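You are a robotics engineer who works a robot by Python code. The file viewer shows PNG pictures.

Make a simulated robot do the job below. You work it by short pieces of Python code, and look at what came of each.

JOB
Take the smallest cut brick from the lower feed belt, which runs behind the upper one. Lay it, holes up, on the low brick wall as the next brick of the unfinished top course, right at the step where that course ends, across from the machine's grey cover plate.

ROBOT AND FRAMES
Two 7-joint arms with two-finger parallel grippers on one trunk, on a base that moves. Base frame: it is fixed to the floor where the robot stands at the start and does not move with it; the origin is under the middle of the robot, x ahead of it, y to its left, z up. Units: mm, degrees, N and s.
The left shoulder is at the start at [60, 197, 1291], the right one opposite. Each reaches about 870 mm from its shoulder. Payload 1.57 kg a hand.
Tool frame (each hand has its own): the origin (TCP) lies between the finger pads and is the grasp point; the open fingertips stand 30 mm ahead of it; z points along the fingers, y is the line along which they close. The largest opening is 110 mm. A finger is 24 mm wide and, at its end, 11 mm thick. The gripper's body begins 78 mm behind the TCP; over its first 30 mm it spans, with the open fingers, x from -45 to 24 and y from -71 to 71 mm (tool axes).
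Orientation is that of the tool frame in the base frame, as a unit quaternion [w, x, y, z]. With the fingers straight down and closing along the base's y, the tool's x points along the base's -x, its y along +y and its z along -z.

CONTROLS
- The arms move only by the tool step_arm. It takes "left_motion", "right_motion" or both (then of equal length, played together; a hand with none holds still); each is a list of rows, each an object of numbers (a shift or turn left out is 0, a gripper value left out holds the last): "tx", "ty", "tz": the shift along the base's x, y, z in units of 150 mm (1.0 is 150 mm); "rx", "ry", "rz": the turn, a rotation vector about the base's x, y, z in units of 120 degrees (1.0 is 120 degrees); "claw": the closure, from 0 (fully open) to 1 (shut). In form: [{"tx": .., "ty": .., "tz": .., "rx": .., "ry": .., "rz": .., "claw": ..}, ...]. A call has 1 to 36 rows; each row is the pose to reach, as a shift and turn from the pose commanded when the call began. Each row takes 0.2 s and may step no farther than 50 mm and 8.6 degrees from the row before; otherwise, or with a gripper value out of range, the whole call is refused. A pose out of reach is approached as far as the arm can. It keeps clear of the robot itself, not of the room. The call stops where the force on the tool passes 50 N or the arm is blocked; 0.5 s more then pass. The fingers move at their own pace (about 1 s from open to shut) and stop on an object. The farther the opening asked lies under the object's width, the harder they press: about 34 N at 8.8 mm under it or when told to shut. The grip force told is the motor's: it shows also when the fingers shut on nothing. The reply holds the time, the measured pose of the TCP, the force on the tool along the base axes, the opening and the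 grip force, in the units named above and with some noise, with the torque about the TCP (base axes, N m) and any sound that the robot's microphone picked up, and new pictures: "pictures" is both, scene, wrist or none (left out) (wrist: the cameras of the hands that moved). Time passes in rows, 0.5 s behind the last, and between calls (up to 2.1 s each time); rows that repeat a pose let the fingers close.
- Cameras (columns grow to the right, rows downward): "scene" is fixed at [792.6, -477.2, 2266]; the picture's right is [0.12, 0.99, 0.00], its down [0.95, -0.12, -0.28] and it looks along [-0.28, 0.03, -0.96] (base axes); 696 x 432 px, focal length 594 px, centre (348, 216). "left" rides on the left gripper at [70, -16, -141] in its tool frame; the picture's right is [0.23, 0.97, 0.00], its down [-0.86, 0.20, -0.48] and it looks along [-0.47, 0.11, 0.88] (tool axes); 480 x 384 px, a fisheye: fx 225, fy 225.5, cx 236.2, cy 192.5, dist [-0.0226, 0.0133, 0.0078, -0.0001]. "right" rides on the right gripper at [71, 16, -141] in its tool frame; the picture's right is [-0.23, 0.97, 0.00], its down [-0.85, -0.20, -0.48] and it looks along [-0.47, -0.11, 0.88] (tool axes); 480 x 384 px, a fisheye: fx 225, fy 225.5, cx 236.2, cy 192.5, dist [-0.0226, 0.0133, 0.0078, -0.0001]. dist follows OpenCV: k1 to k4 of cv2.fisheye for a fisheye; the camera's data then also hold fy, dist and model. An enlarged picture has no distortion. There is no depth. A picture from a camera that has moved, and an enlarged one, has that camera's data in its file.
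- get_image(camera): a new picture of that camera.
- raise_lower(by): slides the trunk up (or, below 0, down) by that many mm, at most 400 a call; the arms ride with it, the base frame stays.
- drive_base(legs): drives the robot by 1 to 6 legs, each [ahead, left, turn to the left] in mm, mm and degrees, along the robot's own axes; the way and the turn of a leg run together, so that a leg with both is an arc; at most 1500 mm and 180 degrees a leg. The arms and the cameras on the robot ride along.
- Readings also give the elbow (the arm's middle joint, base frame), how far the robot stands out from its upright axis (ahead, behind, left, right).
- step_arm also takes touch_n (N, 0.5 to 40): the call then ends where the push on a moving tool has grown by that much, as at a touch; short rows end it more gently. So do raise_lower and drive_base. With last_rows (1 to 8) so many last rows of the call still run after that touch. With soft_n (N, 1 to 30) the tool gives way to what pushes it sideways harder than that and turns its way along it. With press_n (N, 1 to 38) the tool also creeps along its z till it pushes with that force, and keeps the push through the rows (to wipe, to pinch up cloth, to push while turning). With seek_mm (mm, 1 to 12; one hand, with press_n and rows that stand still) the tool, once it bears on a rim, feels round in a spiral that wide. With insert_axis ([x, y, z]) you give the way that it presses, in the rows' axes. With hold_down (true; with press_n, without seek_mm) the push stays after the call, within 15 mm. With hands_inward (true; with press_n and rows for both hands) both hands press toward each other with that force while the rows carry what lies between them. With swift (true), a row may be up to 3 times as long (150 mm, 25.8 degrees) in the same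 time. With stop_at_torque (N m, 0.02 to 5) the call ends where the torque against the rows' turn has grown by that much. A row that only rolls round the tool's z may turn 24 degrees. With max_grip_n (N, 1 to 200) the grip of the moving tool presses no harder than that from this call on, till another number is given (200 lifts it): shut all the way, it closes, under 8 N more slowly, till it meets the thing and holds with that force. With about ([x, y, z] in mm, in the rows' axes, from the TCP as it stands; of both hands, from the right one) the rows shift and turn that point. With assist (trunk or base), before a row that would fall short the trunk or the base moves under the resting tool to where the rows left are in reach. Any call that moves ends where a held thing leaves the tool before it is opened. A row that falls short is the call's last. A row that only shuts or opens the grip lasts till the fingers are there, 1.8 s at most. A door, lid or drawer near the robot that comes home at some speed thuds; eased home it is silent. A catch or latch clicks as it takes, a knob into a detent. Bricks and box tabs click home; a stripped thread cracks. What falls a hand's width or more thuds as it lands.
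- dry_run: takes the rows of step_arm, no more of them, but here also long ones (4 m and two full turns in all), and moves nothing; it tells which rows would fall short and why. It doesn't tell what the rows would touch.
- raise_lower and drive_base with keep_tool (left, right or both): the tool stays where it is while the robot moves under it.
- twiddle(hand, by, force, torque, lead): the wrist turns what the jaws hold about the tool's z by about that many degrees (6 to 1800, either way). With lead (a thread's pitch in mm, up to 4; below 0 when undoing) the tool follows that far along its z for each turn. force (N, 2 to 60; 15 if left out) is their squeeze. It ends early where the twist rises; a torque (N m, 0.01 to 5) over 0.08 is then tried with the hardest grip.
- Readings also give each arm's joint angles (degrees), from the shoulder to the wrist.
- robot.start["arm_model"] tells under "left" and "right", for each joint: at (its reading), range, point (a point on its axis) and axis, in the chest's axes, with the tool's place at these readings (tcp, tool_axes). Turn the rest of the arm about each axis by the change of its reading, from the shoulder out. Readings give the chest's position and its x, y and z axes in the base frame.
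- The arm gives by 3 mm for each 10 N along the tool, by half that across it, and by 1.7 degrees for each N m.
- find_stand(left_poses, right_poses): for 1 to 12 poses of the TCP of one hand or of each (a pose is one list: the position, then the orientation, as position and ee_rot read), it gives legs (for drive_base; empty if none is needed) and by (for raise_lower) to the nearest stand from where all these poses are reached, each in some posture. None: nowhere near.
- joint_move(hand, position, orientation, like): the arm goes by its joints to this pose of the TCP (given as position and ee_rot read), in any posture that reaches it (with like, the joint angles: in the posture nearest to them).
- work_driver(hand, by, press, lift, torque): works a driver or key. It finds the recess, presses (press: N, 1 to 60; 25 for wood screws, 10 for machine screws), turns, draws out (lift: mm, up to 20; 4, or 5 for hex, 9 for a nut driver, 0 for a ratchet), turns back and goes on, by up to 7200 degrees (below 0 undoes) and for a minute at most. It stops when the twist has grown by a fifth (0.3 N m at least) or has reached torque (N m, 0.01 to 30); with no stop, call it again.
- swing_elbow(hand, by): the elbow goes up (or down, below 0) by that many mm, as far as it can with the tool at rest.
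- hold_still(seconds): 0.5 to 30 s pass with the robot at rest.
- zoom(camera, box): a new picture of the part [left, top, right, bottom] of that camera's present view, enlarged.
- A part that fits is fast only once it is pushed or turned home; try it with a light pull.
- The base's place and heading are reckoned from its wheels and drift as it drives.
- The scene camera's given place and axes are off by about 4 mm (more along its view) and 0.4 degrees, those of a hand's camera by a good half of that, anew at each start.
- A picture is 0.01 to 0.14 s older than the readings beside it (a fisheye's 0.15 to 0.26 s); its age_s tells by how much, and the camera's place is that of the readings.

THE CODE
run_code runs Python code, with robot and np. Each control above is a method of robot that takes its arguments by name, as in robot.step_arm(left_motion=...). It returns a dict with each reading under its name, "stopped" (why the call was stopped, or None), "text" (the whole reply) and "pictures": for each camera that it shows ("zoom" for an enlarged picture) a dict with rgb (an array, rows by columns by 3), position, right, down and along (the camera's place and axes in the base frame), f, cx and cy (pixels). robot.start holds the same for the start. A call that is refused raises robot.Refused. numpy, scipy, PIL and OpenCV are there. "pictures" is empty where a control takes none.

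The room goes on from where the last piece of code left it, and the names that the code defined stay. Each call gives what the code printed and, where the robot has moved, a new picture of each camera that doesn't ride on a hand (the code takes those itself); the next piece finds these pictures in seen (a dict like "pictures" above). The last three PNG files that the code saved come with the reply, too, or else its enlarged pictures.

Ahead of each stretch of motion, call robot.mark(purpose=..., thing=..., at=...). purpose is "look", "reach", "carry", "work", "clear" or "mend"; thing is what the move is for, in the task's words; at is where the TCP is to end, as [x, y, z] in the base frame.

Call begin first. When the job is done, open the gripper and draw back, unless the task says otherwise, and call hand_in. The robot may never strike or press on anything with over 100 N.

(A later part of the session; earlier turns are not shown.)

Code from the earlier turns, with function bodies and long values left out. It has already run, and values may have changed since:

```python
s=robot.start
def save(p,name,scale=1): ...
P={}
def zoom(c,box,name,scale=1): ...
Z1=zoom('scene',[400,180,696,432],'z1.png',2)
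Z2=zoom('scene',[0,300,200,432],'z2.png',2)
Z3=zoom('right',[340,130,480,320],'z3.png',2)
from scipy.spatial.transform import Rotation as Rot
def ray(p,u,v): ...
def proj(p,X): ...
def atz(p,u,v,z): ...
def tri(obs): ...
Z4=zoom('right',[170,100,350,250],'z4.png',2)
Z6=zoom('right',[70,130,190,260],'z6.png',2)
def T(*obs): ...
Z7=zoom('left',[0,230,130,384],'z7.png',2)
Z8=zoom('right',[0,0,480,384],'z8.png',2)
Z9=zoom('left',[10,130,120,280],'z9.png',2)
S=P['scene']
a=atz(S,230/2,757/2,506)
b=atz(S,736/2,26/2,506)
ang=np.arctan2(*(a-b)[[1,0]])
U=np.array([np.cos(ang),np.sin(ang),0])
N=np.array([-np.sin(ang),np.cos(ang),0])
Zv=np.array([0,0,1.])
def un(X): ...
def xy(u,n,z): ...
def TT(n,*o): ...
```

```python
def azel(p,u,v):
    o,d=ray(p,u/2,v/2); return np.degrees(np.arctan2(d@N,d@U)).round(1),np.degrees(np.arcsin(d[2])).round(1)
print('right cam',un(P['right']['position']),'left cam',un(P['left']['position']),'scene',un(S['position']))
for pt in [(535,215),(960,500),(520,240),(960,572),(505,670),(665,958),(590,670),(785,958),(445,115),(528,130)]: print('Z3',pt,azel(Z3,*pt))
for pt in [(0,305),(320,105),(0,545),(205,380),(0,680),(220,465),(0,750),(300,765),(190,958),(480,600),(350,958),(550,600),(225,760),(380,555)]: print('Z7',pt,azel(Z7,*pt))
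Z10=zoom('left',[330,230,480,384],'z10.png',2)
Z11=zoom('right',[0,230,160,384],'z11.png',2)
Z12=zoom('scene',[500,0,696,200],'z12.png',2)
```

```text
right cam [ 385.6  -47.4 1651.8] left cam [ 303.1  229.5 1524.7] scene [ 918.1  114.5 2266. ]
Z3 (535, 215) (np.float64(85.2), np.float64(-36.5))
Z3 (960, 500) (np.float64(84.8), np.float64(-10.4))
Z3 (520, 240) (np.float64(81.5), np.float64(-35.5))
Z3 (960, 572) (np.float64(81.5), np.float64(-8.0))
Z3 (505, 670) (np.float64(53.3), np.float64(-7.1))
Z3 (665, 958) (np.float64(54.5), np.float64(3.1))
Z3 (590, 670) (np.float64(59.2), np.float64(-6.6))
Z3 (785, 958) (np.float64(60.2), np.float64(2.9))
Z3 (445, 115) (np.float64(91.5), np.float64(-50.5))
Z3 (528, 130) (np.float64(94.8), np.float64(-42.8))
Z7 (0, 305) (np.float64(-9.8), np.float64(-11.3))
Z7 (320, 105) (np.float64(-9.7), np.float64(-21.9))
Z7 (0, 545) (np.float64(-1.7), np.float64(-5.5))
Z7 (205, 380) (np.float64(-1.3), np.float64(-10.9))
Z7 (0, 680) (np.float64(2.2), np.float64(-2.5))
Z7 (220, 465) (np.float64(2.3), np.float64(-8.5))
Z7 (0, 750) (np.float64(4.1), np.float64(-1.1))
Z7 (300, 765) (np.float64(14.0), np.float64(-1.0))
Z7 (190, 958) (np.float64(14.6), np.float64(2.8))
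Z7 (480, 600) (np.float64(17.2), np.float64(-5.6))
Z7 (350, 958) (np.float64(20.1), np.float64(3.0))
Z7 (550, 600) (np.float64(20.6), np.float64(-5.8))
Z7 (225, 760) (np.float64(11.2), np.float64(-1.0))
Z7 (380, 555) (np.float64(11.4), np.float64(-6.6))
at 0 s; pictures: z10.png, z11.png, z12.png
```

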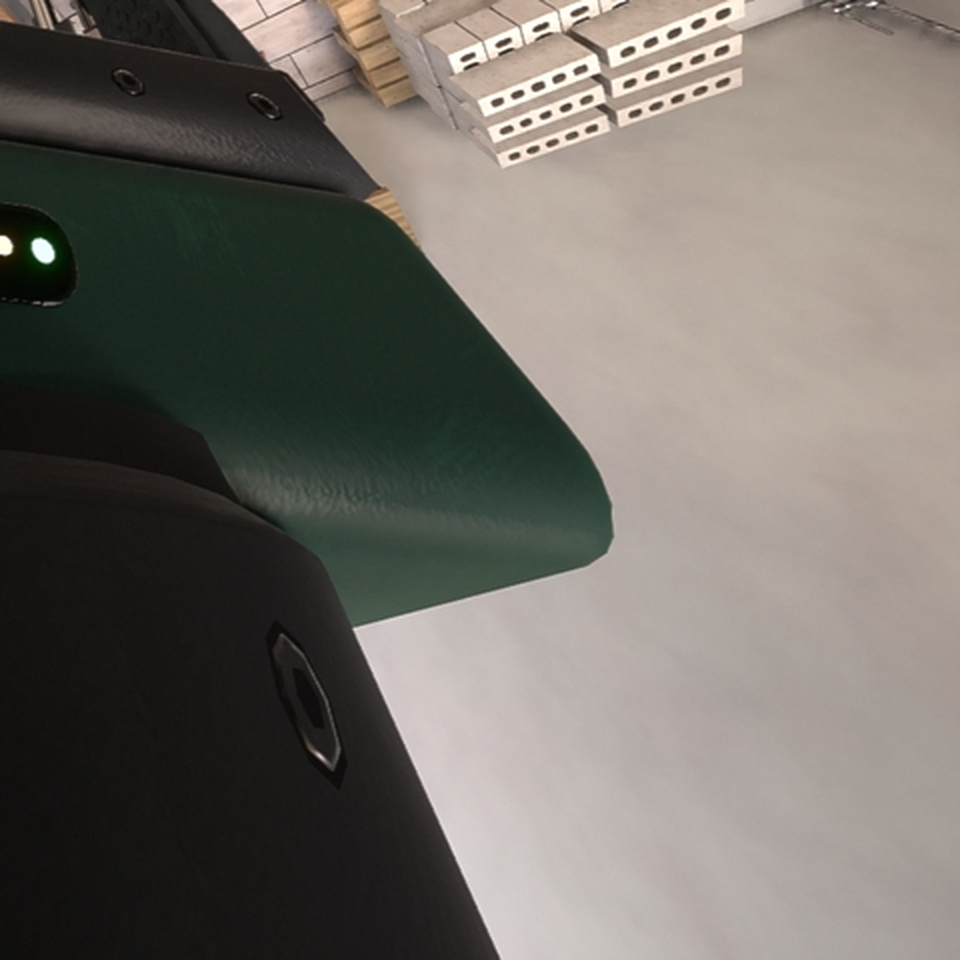

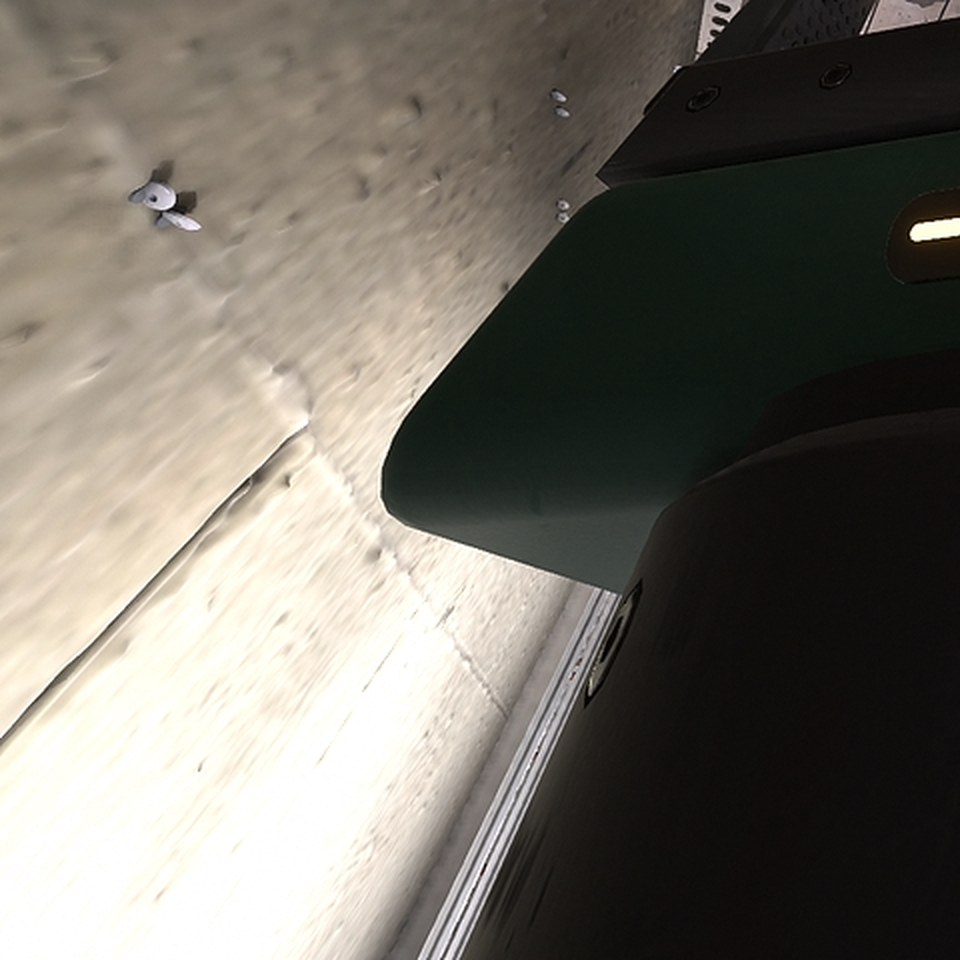

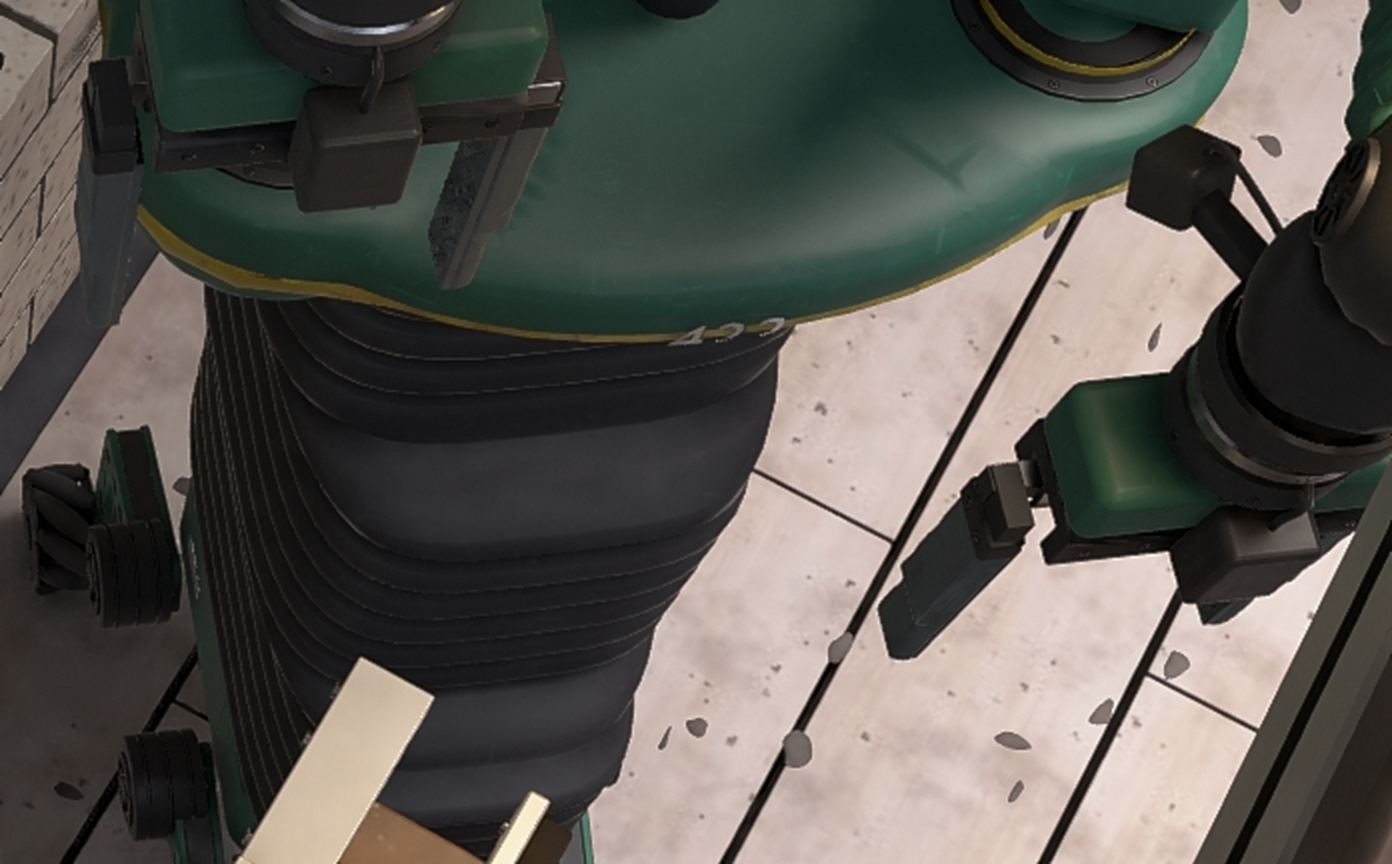

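```python
Z13=zoom('left',[190,0,310,100],'z13.png',2)
Z14=zoom('right',[170,0,290,110],'z14.png',2)
Z15=zoom('scene',[300,40,500,260],'z15.png',2)
```

```text
at 0 s; pictures: z13.png, z14.png, z15.png
```

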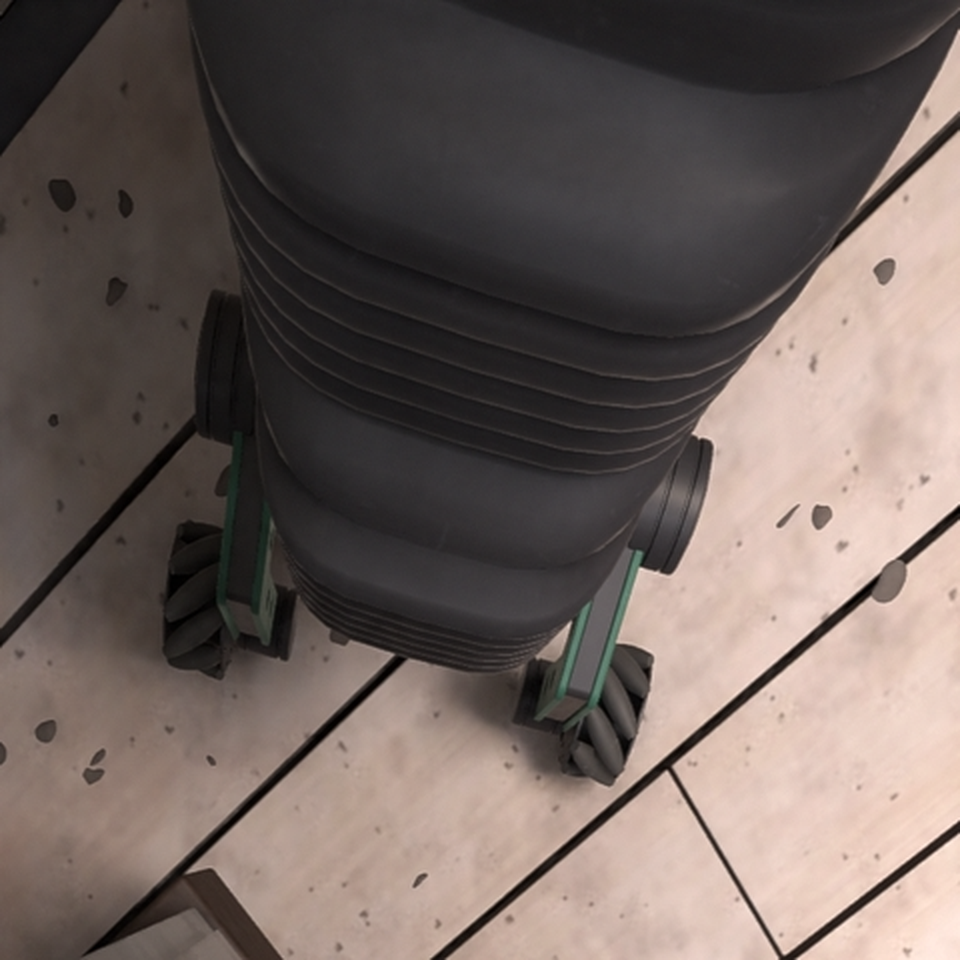

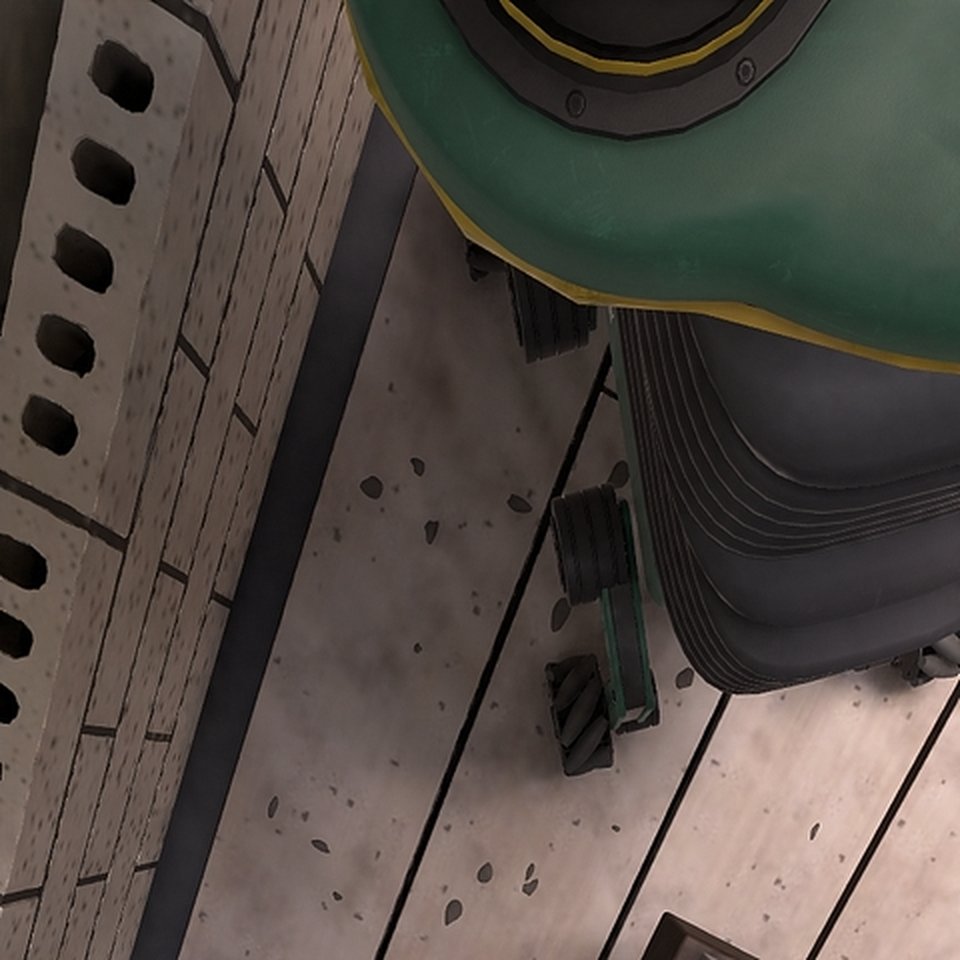

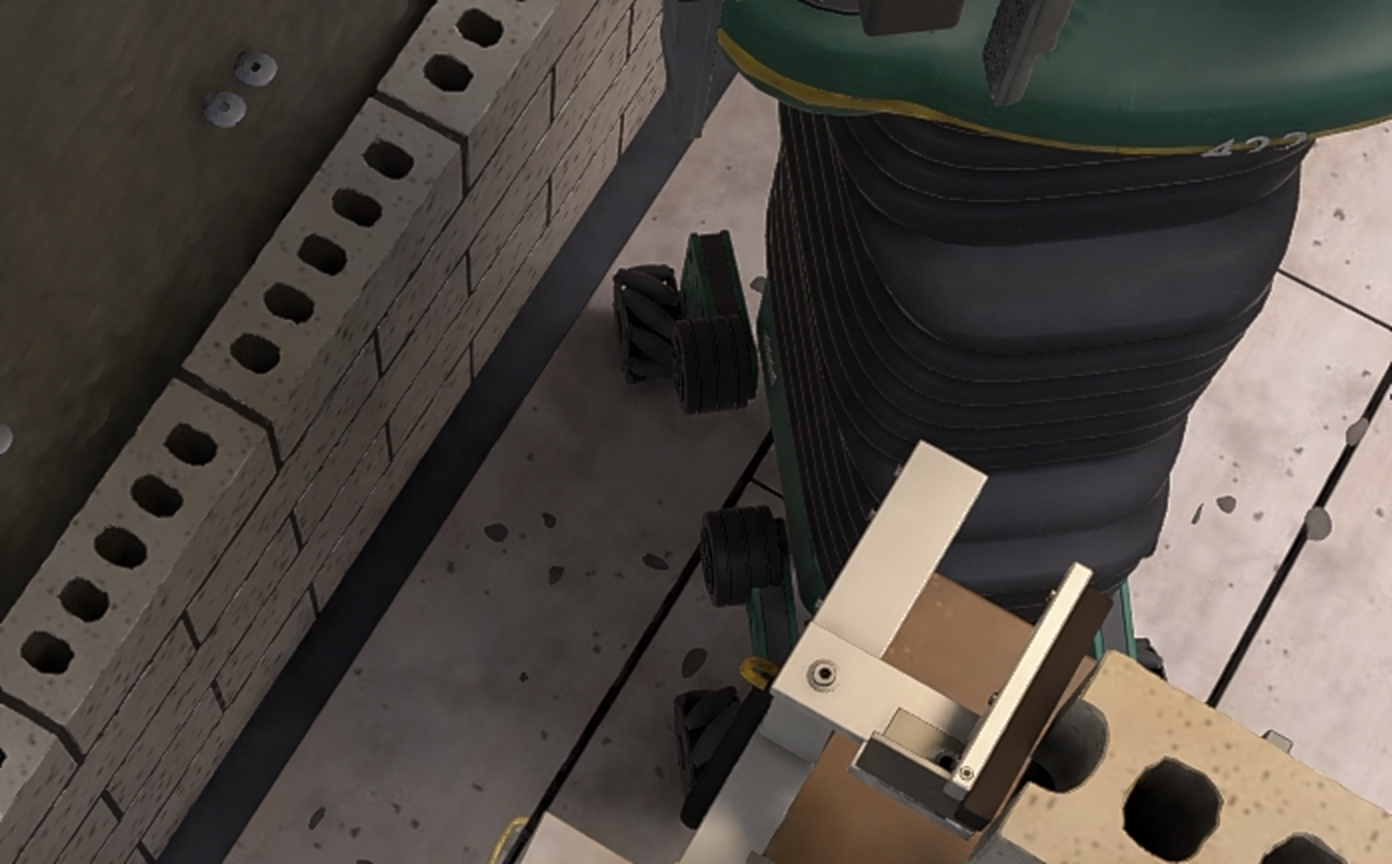

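```python
TT('cab corner foot',(Z4,497,177),(Z13,194,908))
TT('frame corner',(Z4,462,138),(Z13,213,869),(Z14,667,912))
TT('frame corner b',(Z4,462,138),(Z13,186,873))
TT('floor spot',(Z13,62,194),(Z14,371,487),(Z15,496,532))
TT('floor spot2',(Z13,116,290),(Z14,431,531),(Z15,555,574))
TT('floor spot3',(Z13,46,731),(Z14,485,872))
TT('floor spot4',(Z13,822,516),(Z15,1226,504))
for z in (1000,1100): print('cab edge',un(atz(Z4,660/2,325/2,z)))
for n,p,u,v,z in [('wheelR outer front',Z13,165,660,60),('wheelL outer front',Z13,615,785,60),('wheelL outer back',Z13,654,655,60),('RR outer back',Z15,615,270,90),('R outer front',Z14,565,773,60),
   ('plank edge',Z14,172,958,0),('wall foot',Z14,130,958,0),('plank edge',Z15,222,862,0),('wall foot',Z15,172,862,0)]:
    X=atz(p,u/2,v/2,z); print(n,X,un(X))
AM=robot.start['arm_model']
def fk(hand,q,chest=np.array([1.1,0,1290.3]),Rc=np.eye(3)):
    m=AM[hand]; R=np.eye(3); t=np.zeros(3); pts=[]
    for i in range(7):
        p=np.array(m['point'][i]); a=np.array(m['axis'][i]); a=a/np.linalg.norm(a)
        pts.append(R@p+t)
        Ri=Rot.from_rotvec(a*np.radians(q[i]-m['at'][i])).as_matrix()
        t=R@(p-Ri@p)+t; R=R@Ri
    tcp=R@np.array(m['tcp'])+t; Rt=R@np.array(m['tool_axes']).T
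    return Rc@tcp+chest,Rc@Rt,[Rc@p+chest for p in pts]
from scipy.optimize import least_squares
def ik(hand,pos,R,q0,chest=np.array([1.1,0,1290.3]),Rc=np.eye(3),w=0.02):
    rg=np.array(AM[hand]['range']); q0=np.clip(np.array(q0,float),rg[:,0]+.1,rg[:,1]-.1)
    def f(q):
        p,Rt,_=fk(hand,q,chest,Rc)
        return np.r_[p-pos,300*Rot.from_matrix(Rt@R.T).as_rotvec(),w*(q-q0)]
    r=least_squares(f,q0,bounds=(rg[:,0],rg[:,1]))
    return r.x,np.linalg.norm(r.fun[:6])
print(fk('right',s['right_joint angles']))
```

```text
cab corner foot [ 469.3 -135.2  405. ] un [452.5 183.7 405. ] [1.2, 1.2]
frame corner [ 447.7 -147.6  184.3] un [443.2 160.6 184.3] [0.1, 0.6, 0.6]
frame corner b [ 443.6 -158.3  281.8] un [446.6 149.6 281.8] [7.7, 7.7]
floor spot [ -32.8 -377.5   41.1] un [ 207.5 -317.1   41.1] [4.0, 3.7, 7.6]
floor spot2 [  18.7 -323.7   38.8] un [ 214.7 -243.    38.8] [4.6, 2.9, 7.4]
floor spot3 [ 367.6 -351.    44.2] un [505.9 -48.8  44.2] [0.6, 0.6]
floor spot4 [ 30.  360.9  48.9] un [-199.4  302.3   48.9] [7.9, 7.9]
cab edge [ 454.4  209.6 1000. ]
cab edge [ 443.9  170.2 1100. ]
wheelR outer front [ 281.38 -237.78   60.  ] [368.2 -13.1  60. ]
wheelL outer front [282.118 233.703  60.   ] [ 77.4 358.1  60. ]
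wheelL outer back [166.802 235.447  60.   ] [-14.3 288.2  60. ]
RR outer back [-276.861 -219.686   90.   ] [ -81.9 -343.8   90. ]
R outer front [ 283.412 -229.397   60.   ] [364.6  -5.3  60. ]
plank edge [ 376.798 -785.447   -0.   ] [ 781.6 -384.8   -0. ]
wall foot [ 364.053 -840.103    0.   ] [ 805.3 -435.6    0. ]
plank edge [ 272.841 -683.68     0.   ] [ 637. -369.    0.]
wall foot [ 266.863 -732.928    0.   ] [ 662.7 -411.4    0. ]
(array([ 339.374, -290.238, 1513.977]), array([[-1.   ,  0.001,  0.004],
       [ 0.001,  1.   , -0.002],
       [-0.004, -0.002, -1.   ]]), [array([  59.2, -196.2, 1191.5]), array([  59.1, -196.1, 1291.5]), array([  55.335, -196.307, 1384.597]), array([  80.482, -207.229, 1603.214]), array([ 153.98 , -231.133, 1674.617]), array([ 338.458, -289.756, 1756.976]), array([ 338.678, -289.909, 1686.976])])
at 0 s; pictures: none, as the robot has not moved
```

```python
def q2R(q): return Rot.from_quat([q[1],q[2],q[3],q[0]]).as_matrix()
def R2q(R): q=Rot.from_matrix(R).as_quat(); return [q[3],q[0],q[1],q[2]]
def toolR(az,pitch):
    # az: direction (deg, in wall frame u->n) toward which the fingers lean; camera underneath
    a=np.radians(az); t=np.radians(pitch); h=np.cos(a)*U+np.sin(a)*N
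    z=np.sin(t)*h-np.cos(t)*Zv; x=-np.cos(t)*h-np.sin(t)*Zv; y=np.cross(z,x)
    return np.c_[x,y,z]
last=dict(s)
def upd(r):
    for k,v in r.items():
        if k not in('pictures',): last[k]=v
    return r
def pose(h): return np.array(last[h+'_position'],float),q2R(last[h+'_ee_rot'])
def row(p0,R0,p,R,claw=None):
    d=(p-p0)/150; rv=np.degrees(Rot.from_matrix(R@R0.T).as_rotvec())/120
    o=dict(tx=float(d[0]),ty=float(d[1]),tz=float(d[2]),rx=float(rv[0]),ry=float(rv[1]),rz=float(rv[2]))
    if claw is not None:o['claw']=float(claw)
    return o
def ease(n,a=0.3):
    t=(np.arange(n)+.5)/n; v=np.minimum(1,np.minimum(t,1-t)/a); c=np.cumsum(v); return c/c[-1]
def line(h,p,R,n,claw=None,start=None):
    p0,R0=start or pose(h); rv=Rot.from_matrix(R@R0.T).as_rotvec()
    return [row(p0,R0,p0+(p-p0)*k,Rot.from_rotvec(rv*k).as_matrix()@R0,claw) for k in ease(n)]
pL=xy(650,70,1480); RL=toolR(90,38)
q,e=ik('right',pL,RL,s['right_joint angles']); print(q,e,[un(x) for x in fk('right',q)[2]])
rows=line('right',pL,RL,12)
print(robot.dry_run(right_motion=rows)['text'])
```

```text
[ 33.628  35.819  -0.036  32.363  39.349 104.438 -72.732] 0.021423398144014203 [array([ 167.8, -117.7, 1191.5]), array([ 167.7, -117.7, 1291.5]), array([ 221.8, -113.4, 1367.2]), array([ 377.1, -101.1, 1523.1]), array([ 455.5,  -94.9, 1592.9]), array([ 650. ,  -79.6, 1671.5]), array([ 650. ,  -36.5, 1616.3])]
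every row is in reach
at 0 s; pictures: scene
```

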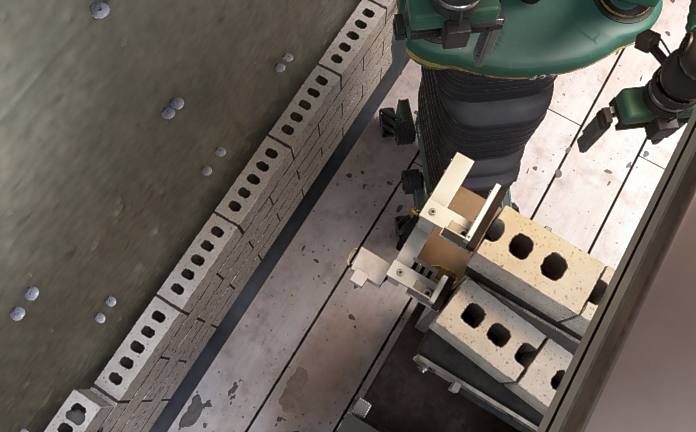

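```python
robot.mark(purpose='reach',thing='smallest cut brick on the lower feed belt',at=pL.round(0).tolist())
r=upd(robot.step_arm(right_motion=rows))
print(r['text'])
R1=robot.get_image(camera='right')['pictures']['right']; save(R1,'r1.png',2)
R1w=zoom('right',[0,0,480,384],'r1w.png',2)
R1z=zoom('right',[150,80,330,240],'r1z.png',2)
print(un(R1['position']))
```

```text
time_s: 3.6
left_position: [450.6, 11.0, 1384.4]
left_ee_rot: [-0.001, 0.0, 1.0, 0.001]
left_contact_force: [0.2, -0.9, 0.5]
left_wrist_torque: [0.0, 0.01, 0.01]
left_grip_width: 110.1
left_gripper_force: 0.1
left_joint angles: [-24.7, 16.5, 1.2, 70.8, -0.4, 92.7, 25.8]
left_elbow: [172.5, 145.4, 1576.1]
right_position: [552.8, -346.8, 1482.2]
right_ee_rot: [0.294, -0.412, 0.85, 0.143]
right_contact_force: [-0.7, -0.1, -0.7]
right_wrist_torque: [-0.02, 0.0, -0.01]
right_grip_width: 109.9
right_gripper_force: 0.1
right_joint angles: [26.2, 33.9, -19.3, 35.8, 51.5, 106.5, -76.5]
right_elbow: [234.3, -296.2, 1532.2]
right joints allow a turn about the tool's z of: [250.0, -100.0]
trunk travel left (down, up): [-786.0, 204.0]
robot x, y, heading: [0.3, -0.5, 0.0]
stands out: [621.0, 323.0, 306.0, 525.0]
chest position: [3.2, -2.0, 1291.1]
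chest axes: [[1.0, 0.0, -0.0021], [0.0, 1.0, 0.0014], [0.0021, -0.0014, 1.0]]
[ 631.5  -73.1 1549.2]
at 4 s; pictures: scene, r1.png, r1w.png, r1z.png
```

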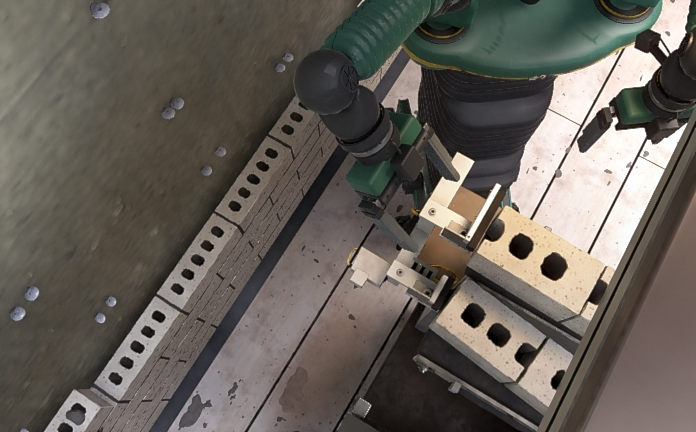

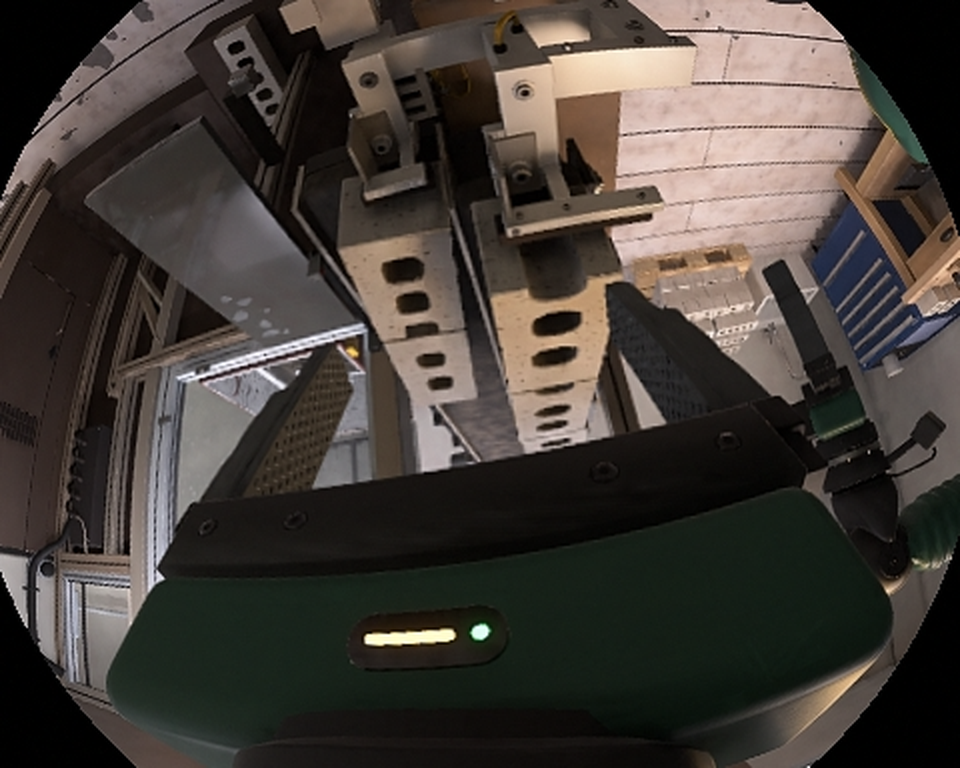

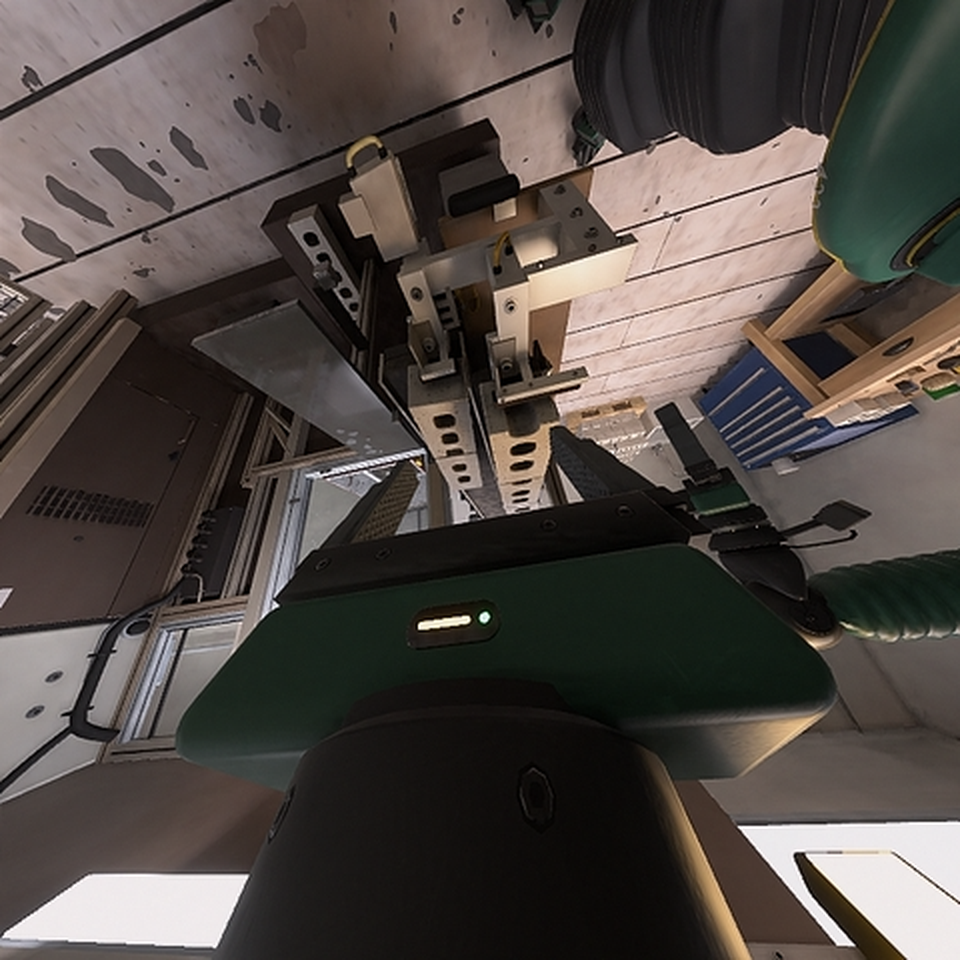

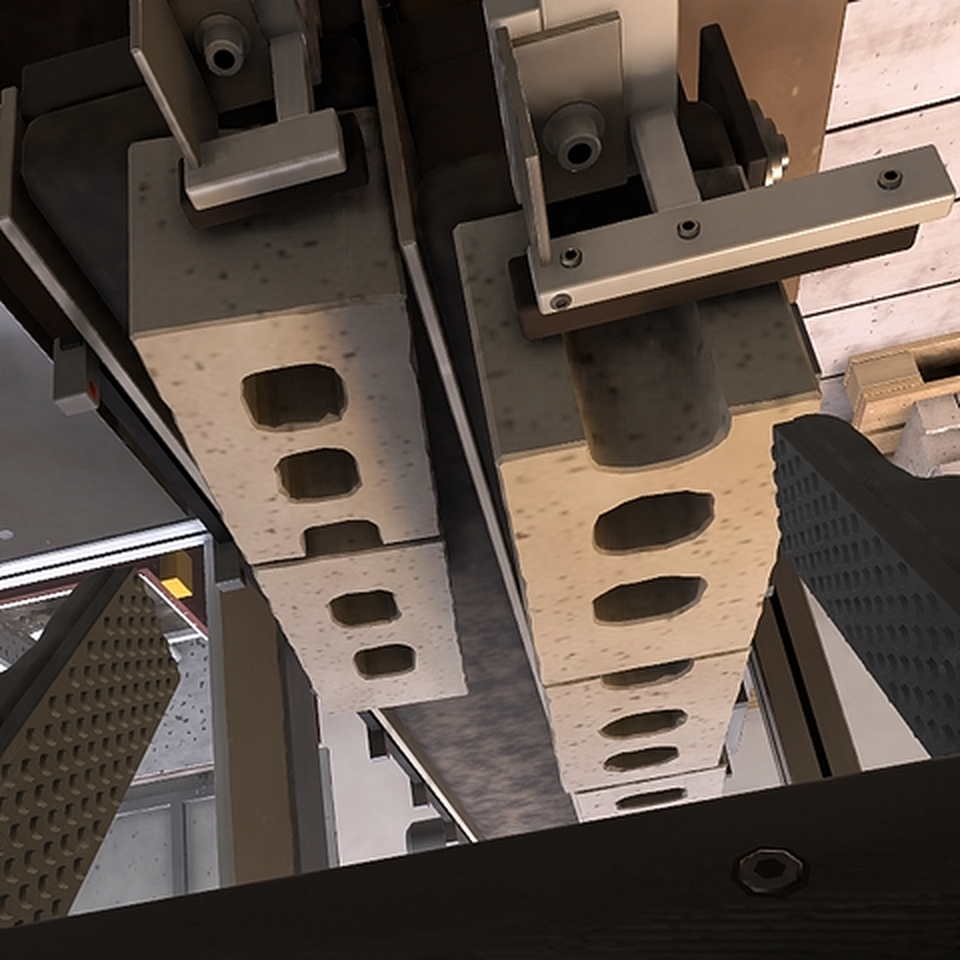

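```python
R1a=zoom('right',[160,100,260,215],'r1a.png',2)
R1b=zoom('right',[185,170,275,250],'r1b.png',2)
S1=zoom('scene',[410,260,600,420],'s1.png',2)
for n,a,b in [('A near-far u',(503,485),(131,335)),('A end',(775,690),(252,562)),('A end2',(877,540),(440,535)),('hA1',(628,464),(294,397)),('hA2',(717,531),(318,474)),('B1',(890,546),(444,542)),('B2',(785,697),(253,569)),
   ('up c1',(742,88),(820,395)),('up c2',(640,245),(500,462)),('up c3',(995,460),(544,683)),('up c4',(1080,300),(746,648))]:
    TT(n,(Z1,*a),(R1z,*b))
```

```text
A near-far u [ 703.2 -323.8 1295.2] un [ 753.   179.9 1295.2] [2.2, 2.2]
A end [ 810.2 -214.2 1297.2] un [ 769.4  332.2 1297.2] [1.1, 1.1]
A end2 [ 748.5 -151.4 1297. ] un [ 682.1  343.4 1297. ] [1.0, 1.0]
hA1 [ 700.4 -262.3 1296.5] un [ 712.8  226.5 1296.5] [0.9, 0.9]
hA2 [ 736.4 -226.7 1296.6] un [ 719.1  276.8 1296.6] [1.1, 1.1]
B1 [ 751.9 -146.  1297.4] un [ 681.4  349.8 1297.4] [1.0, 1.0]
B2 [ 814.  -211.  1298.3] un [ 770.4  337.1 1298.3] [1.5, 1.5]
up c1 [ 544.2 -195.8 1376.1] un [ 548.9  182.3 1376.1] [1.2, 1.2]
up c2 [ 612.8 -257.  1378.7] un [ 640.6  176.6 1378.7] [0.0, 0.0]
up c3 [ 725.6 -121.8 1378.6] un [ 645.8  352.6 1378.6] [0.4, 0.4]
up c4 [ 658.8  -66.1 1379. ] un [ 558.8  355.1 1379. ] [2.6, 2.6]
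at 4 s; pictures: r1a.png, r1b.png, s1.png
```

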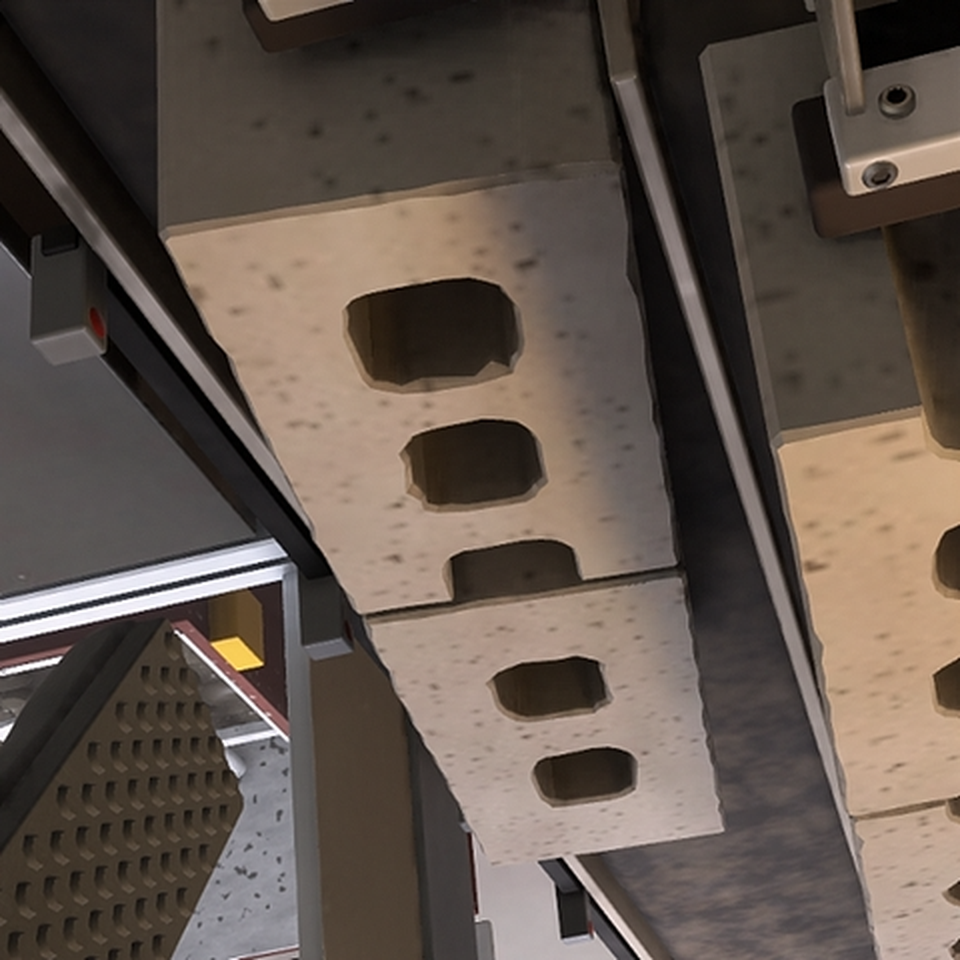

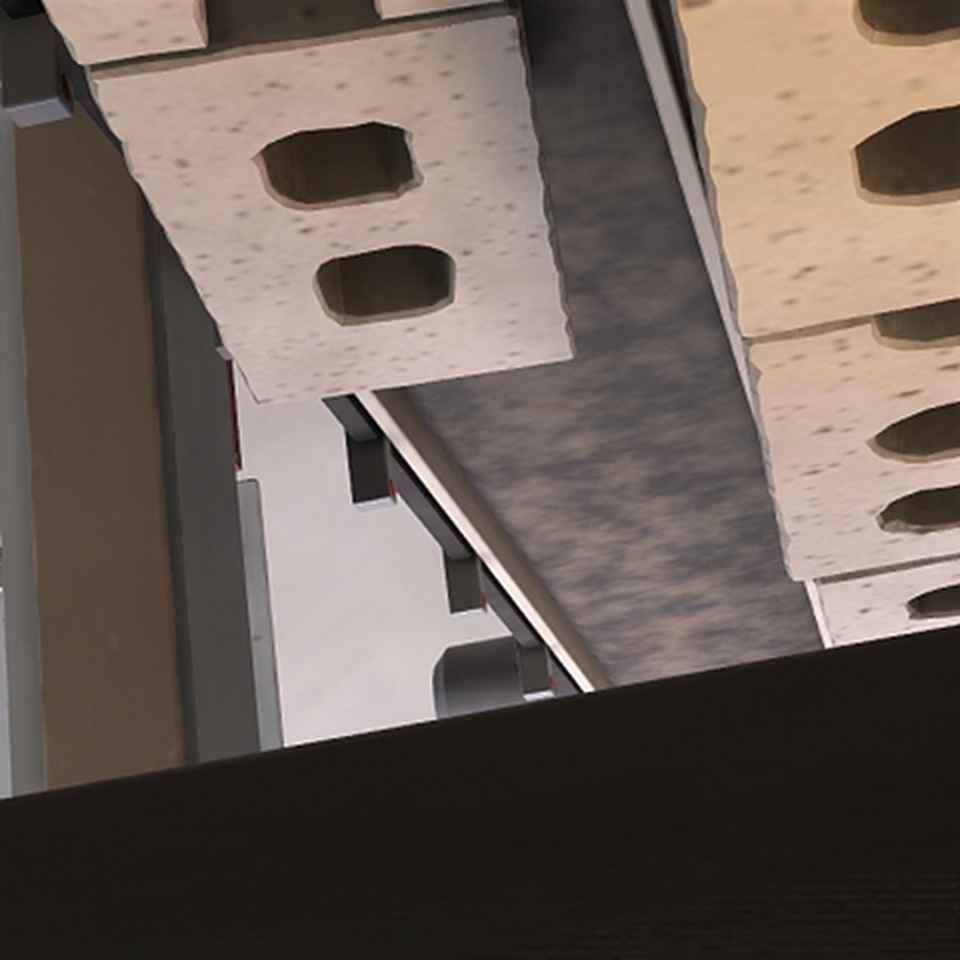

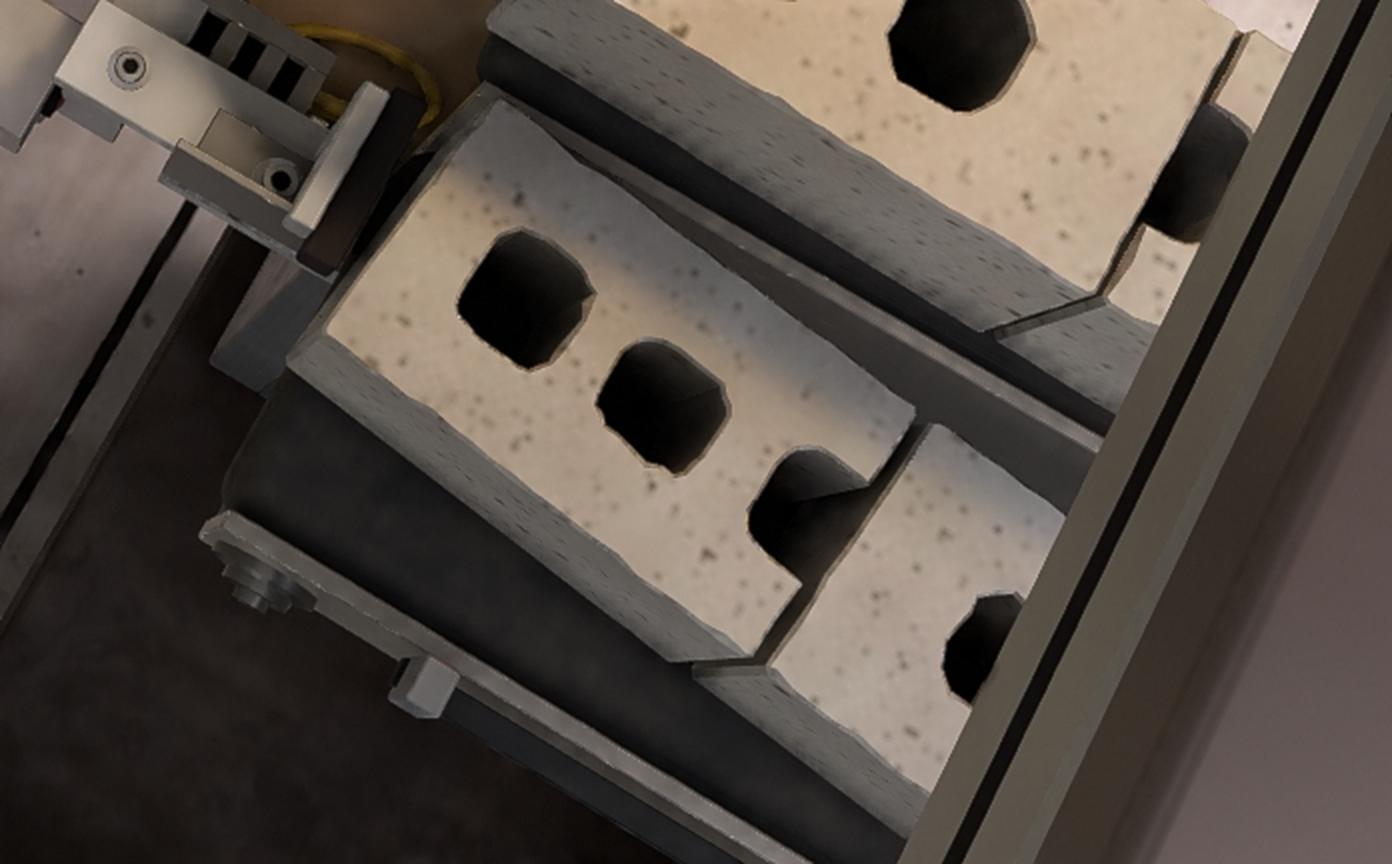

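```python
def A(p,u,v,z): return un(atz(p,u/2-.25,v/2-.25,z))
for z in (1293,1297,1301):
    a=[A(R1a,*pt,z) for pt in [(165,238),(620,170),(678,565),(360,612)]]
    b=[A(R1b,*pt,z) for pt in [(95,80),(516,17),(573,357),(257,403)]]
    print(z,'A',a,[np.linalg.norm(a[i]-a[(i+1)%4]).round(1) for i in range(4)])
    print(z,'B',b,[np.linalg.norm(b[i]-b[(i+1)%4]).round(1) for i in range(4)])
    print('holes B',A(R1b,338,165,z),A(R1b,385,284,z))
print('belt seen to',A(R1b,720,668,1200))
TT('rail end',(S1,205,535),(R1z,8,222))
TT('sensor',(S1,420,690),(R1a,68,348))
TT('A bottom',(S1,288,362),(R1z,129,146))
TT('cover corner',(Z1,200,795),(R1,202,117))
for pt in [(85,203),(202,117),(362,322)]: print('cover',A(R1,*pt,1000),A(R1,*pt,1100))
R1c=zoom('right',[0,260,150,384],'r1c.png',2)
R1d=zoom('right',[340,260,480,384],'r1d.png',2)
R1e=zoom('right',[10,0,200,200],'r1e.png',2)
```

```text
1293 A [array([ 755.8,  182.7, 1293. ]), array([ 662.7,  194.7, 1293. ]), array([ 681.9,  350.8, 1293. ]), array([ 773.7,  338.5, 1293. ])] [np.float64(93.9), np.float64(157.3), np.float64(92.6), np.float64(156.8)]
1293 B [array([ 773.8,  346.7, 1293. ]), array([ 682.2,  358.7, 1293. ]), array([ 704.3,  557.4, 1293. ]), array([ 797.9,  543.9, 1293. ])] [np.float64(92.4), np.float64(199.9), np.float64(94.6), np.float64(198.7)]
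holes B [ 735.9  408.3 1293. ] [ 742.5  480.1 1293. ]
1297 A [array([ 753.9,  178.7, 1297. ]), array([ 662.2,  190.5, 1297. ]), array([ 681.1,  344.2, 1297. ]), array([ 771.5,  332.1, 1297. ])] [np.float64(92.5), np.float64(154.9), np.float64(91.2), np.float64(154.4)]
1297 B [array([ 771.6,  340.2, 1297. ]), array([ 681.4,  351.9, 1297. ]), array([ 703.2,  547.6, 1297. ]), array([ 795.3,  534.3, 1297. ])] [np.float64(91.0), np.float64(196.9), np.float64(93.1), np.float64(195.5)]
holes B [ 734.3  400.8 1297. ] [ 740.8  471.5 1297. ]
1301 A [array([ 752. ,  174.7, 1301. ]), array([ 661.7,  186.3, 1301. ]), array([ 680.3,  337.6, 1301. ]), array([ 769.3,  325.6, 1301. ])] [np.float64(91.0), np.float64(152.4), np.float64(89.8), np.float64(151.9)]
1301 B [array([ 769.4,  333.6, 1301. ]), array([ 680.6,  345.2, 1301. ]), array([ 702.1,  537.7, 1301. ]), array([ 792.7,  524.6, 1301. ])] [np.float64(89.6), np.float64(193.7), np.float64(91.5), np.float64(192.4)]
holes B [ 732.7  393.3 1301. ] [ 739.   462.8 1301. ]
belt seen to [ 733.6 1337.4 1200. ]
rail end [ 753.3 -354.7 1213.4] un [ 811.5  186.6 1213.4] [3.1, 3.1]
sensor [ 808.6 -302.1 1242. ] un [ 822.4  262.1 1242. ] [0.4, 0.4]
A bottom [ 702.9 -323.6 1204.6] un [ 752.6  179.9 1204.6] [2.3, 2.3]
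cover corner [ 832.2 -486.  1004.6] un [ 954.6  132.1 1004.6] [4.4, 4.4]
cover [1236.5  147.2 1000. ] [1126.4  107.1 1100. ]
cover [ 959.7  130.1 1000. ] [ 900.    93.1 1100. ]
cover [ 949.7  707.9 1000. ] [ 891.8  565.7 1100. ]
at 4 s; pictures: r1c.png, r1d.png, r1e.png
```

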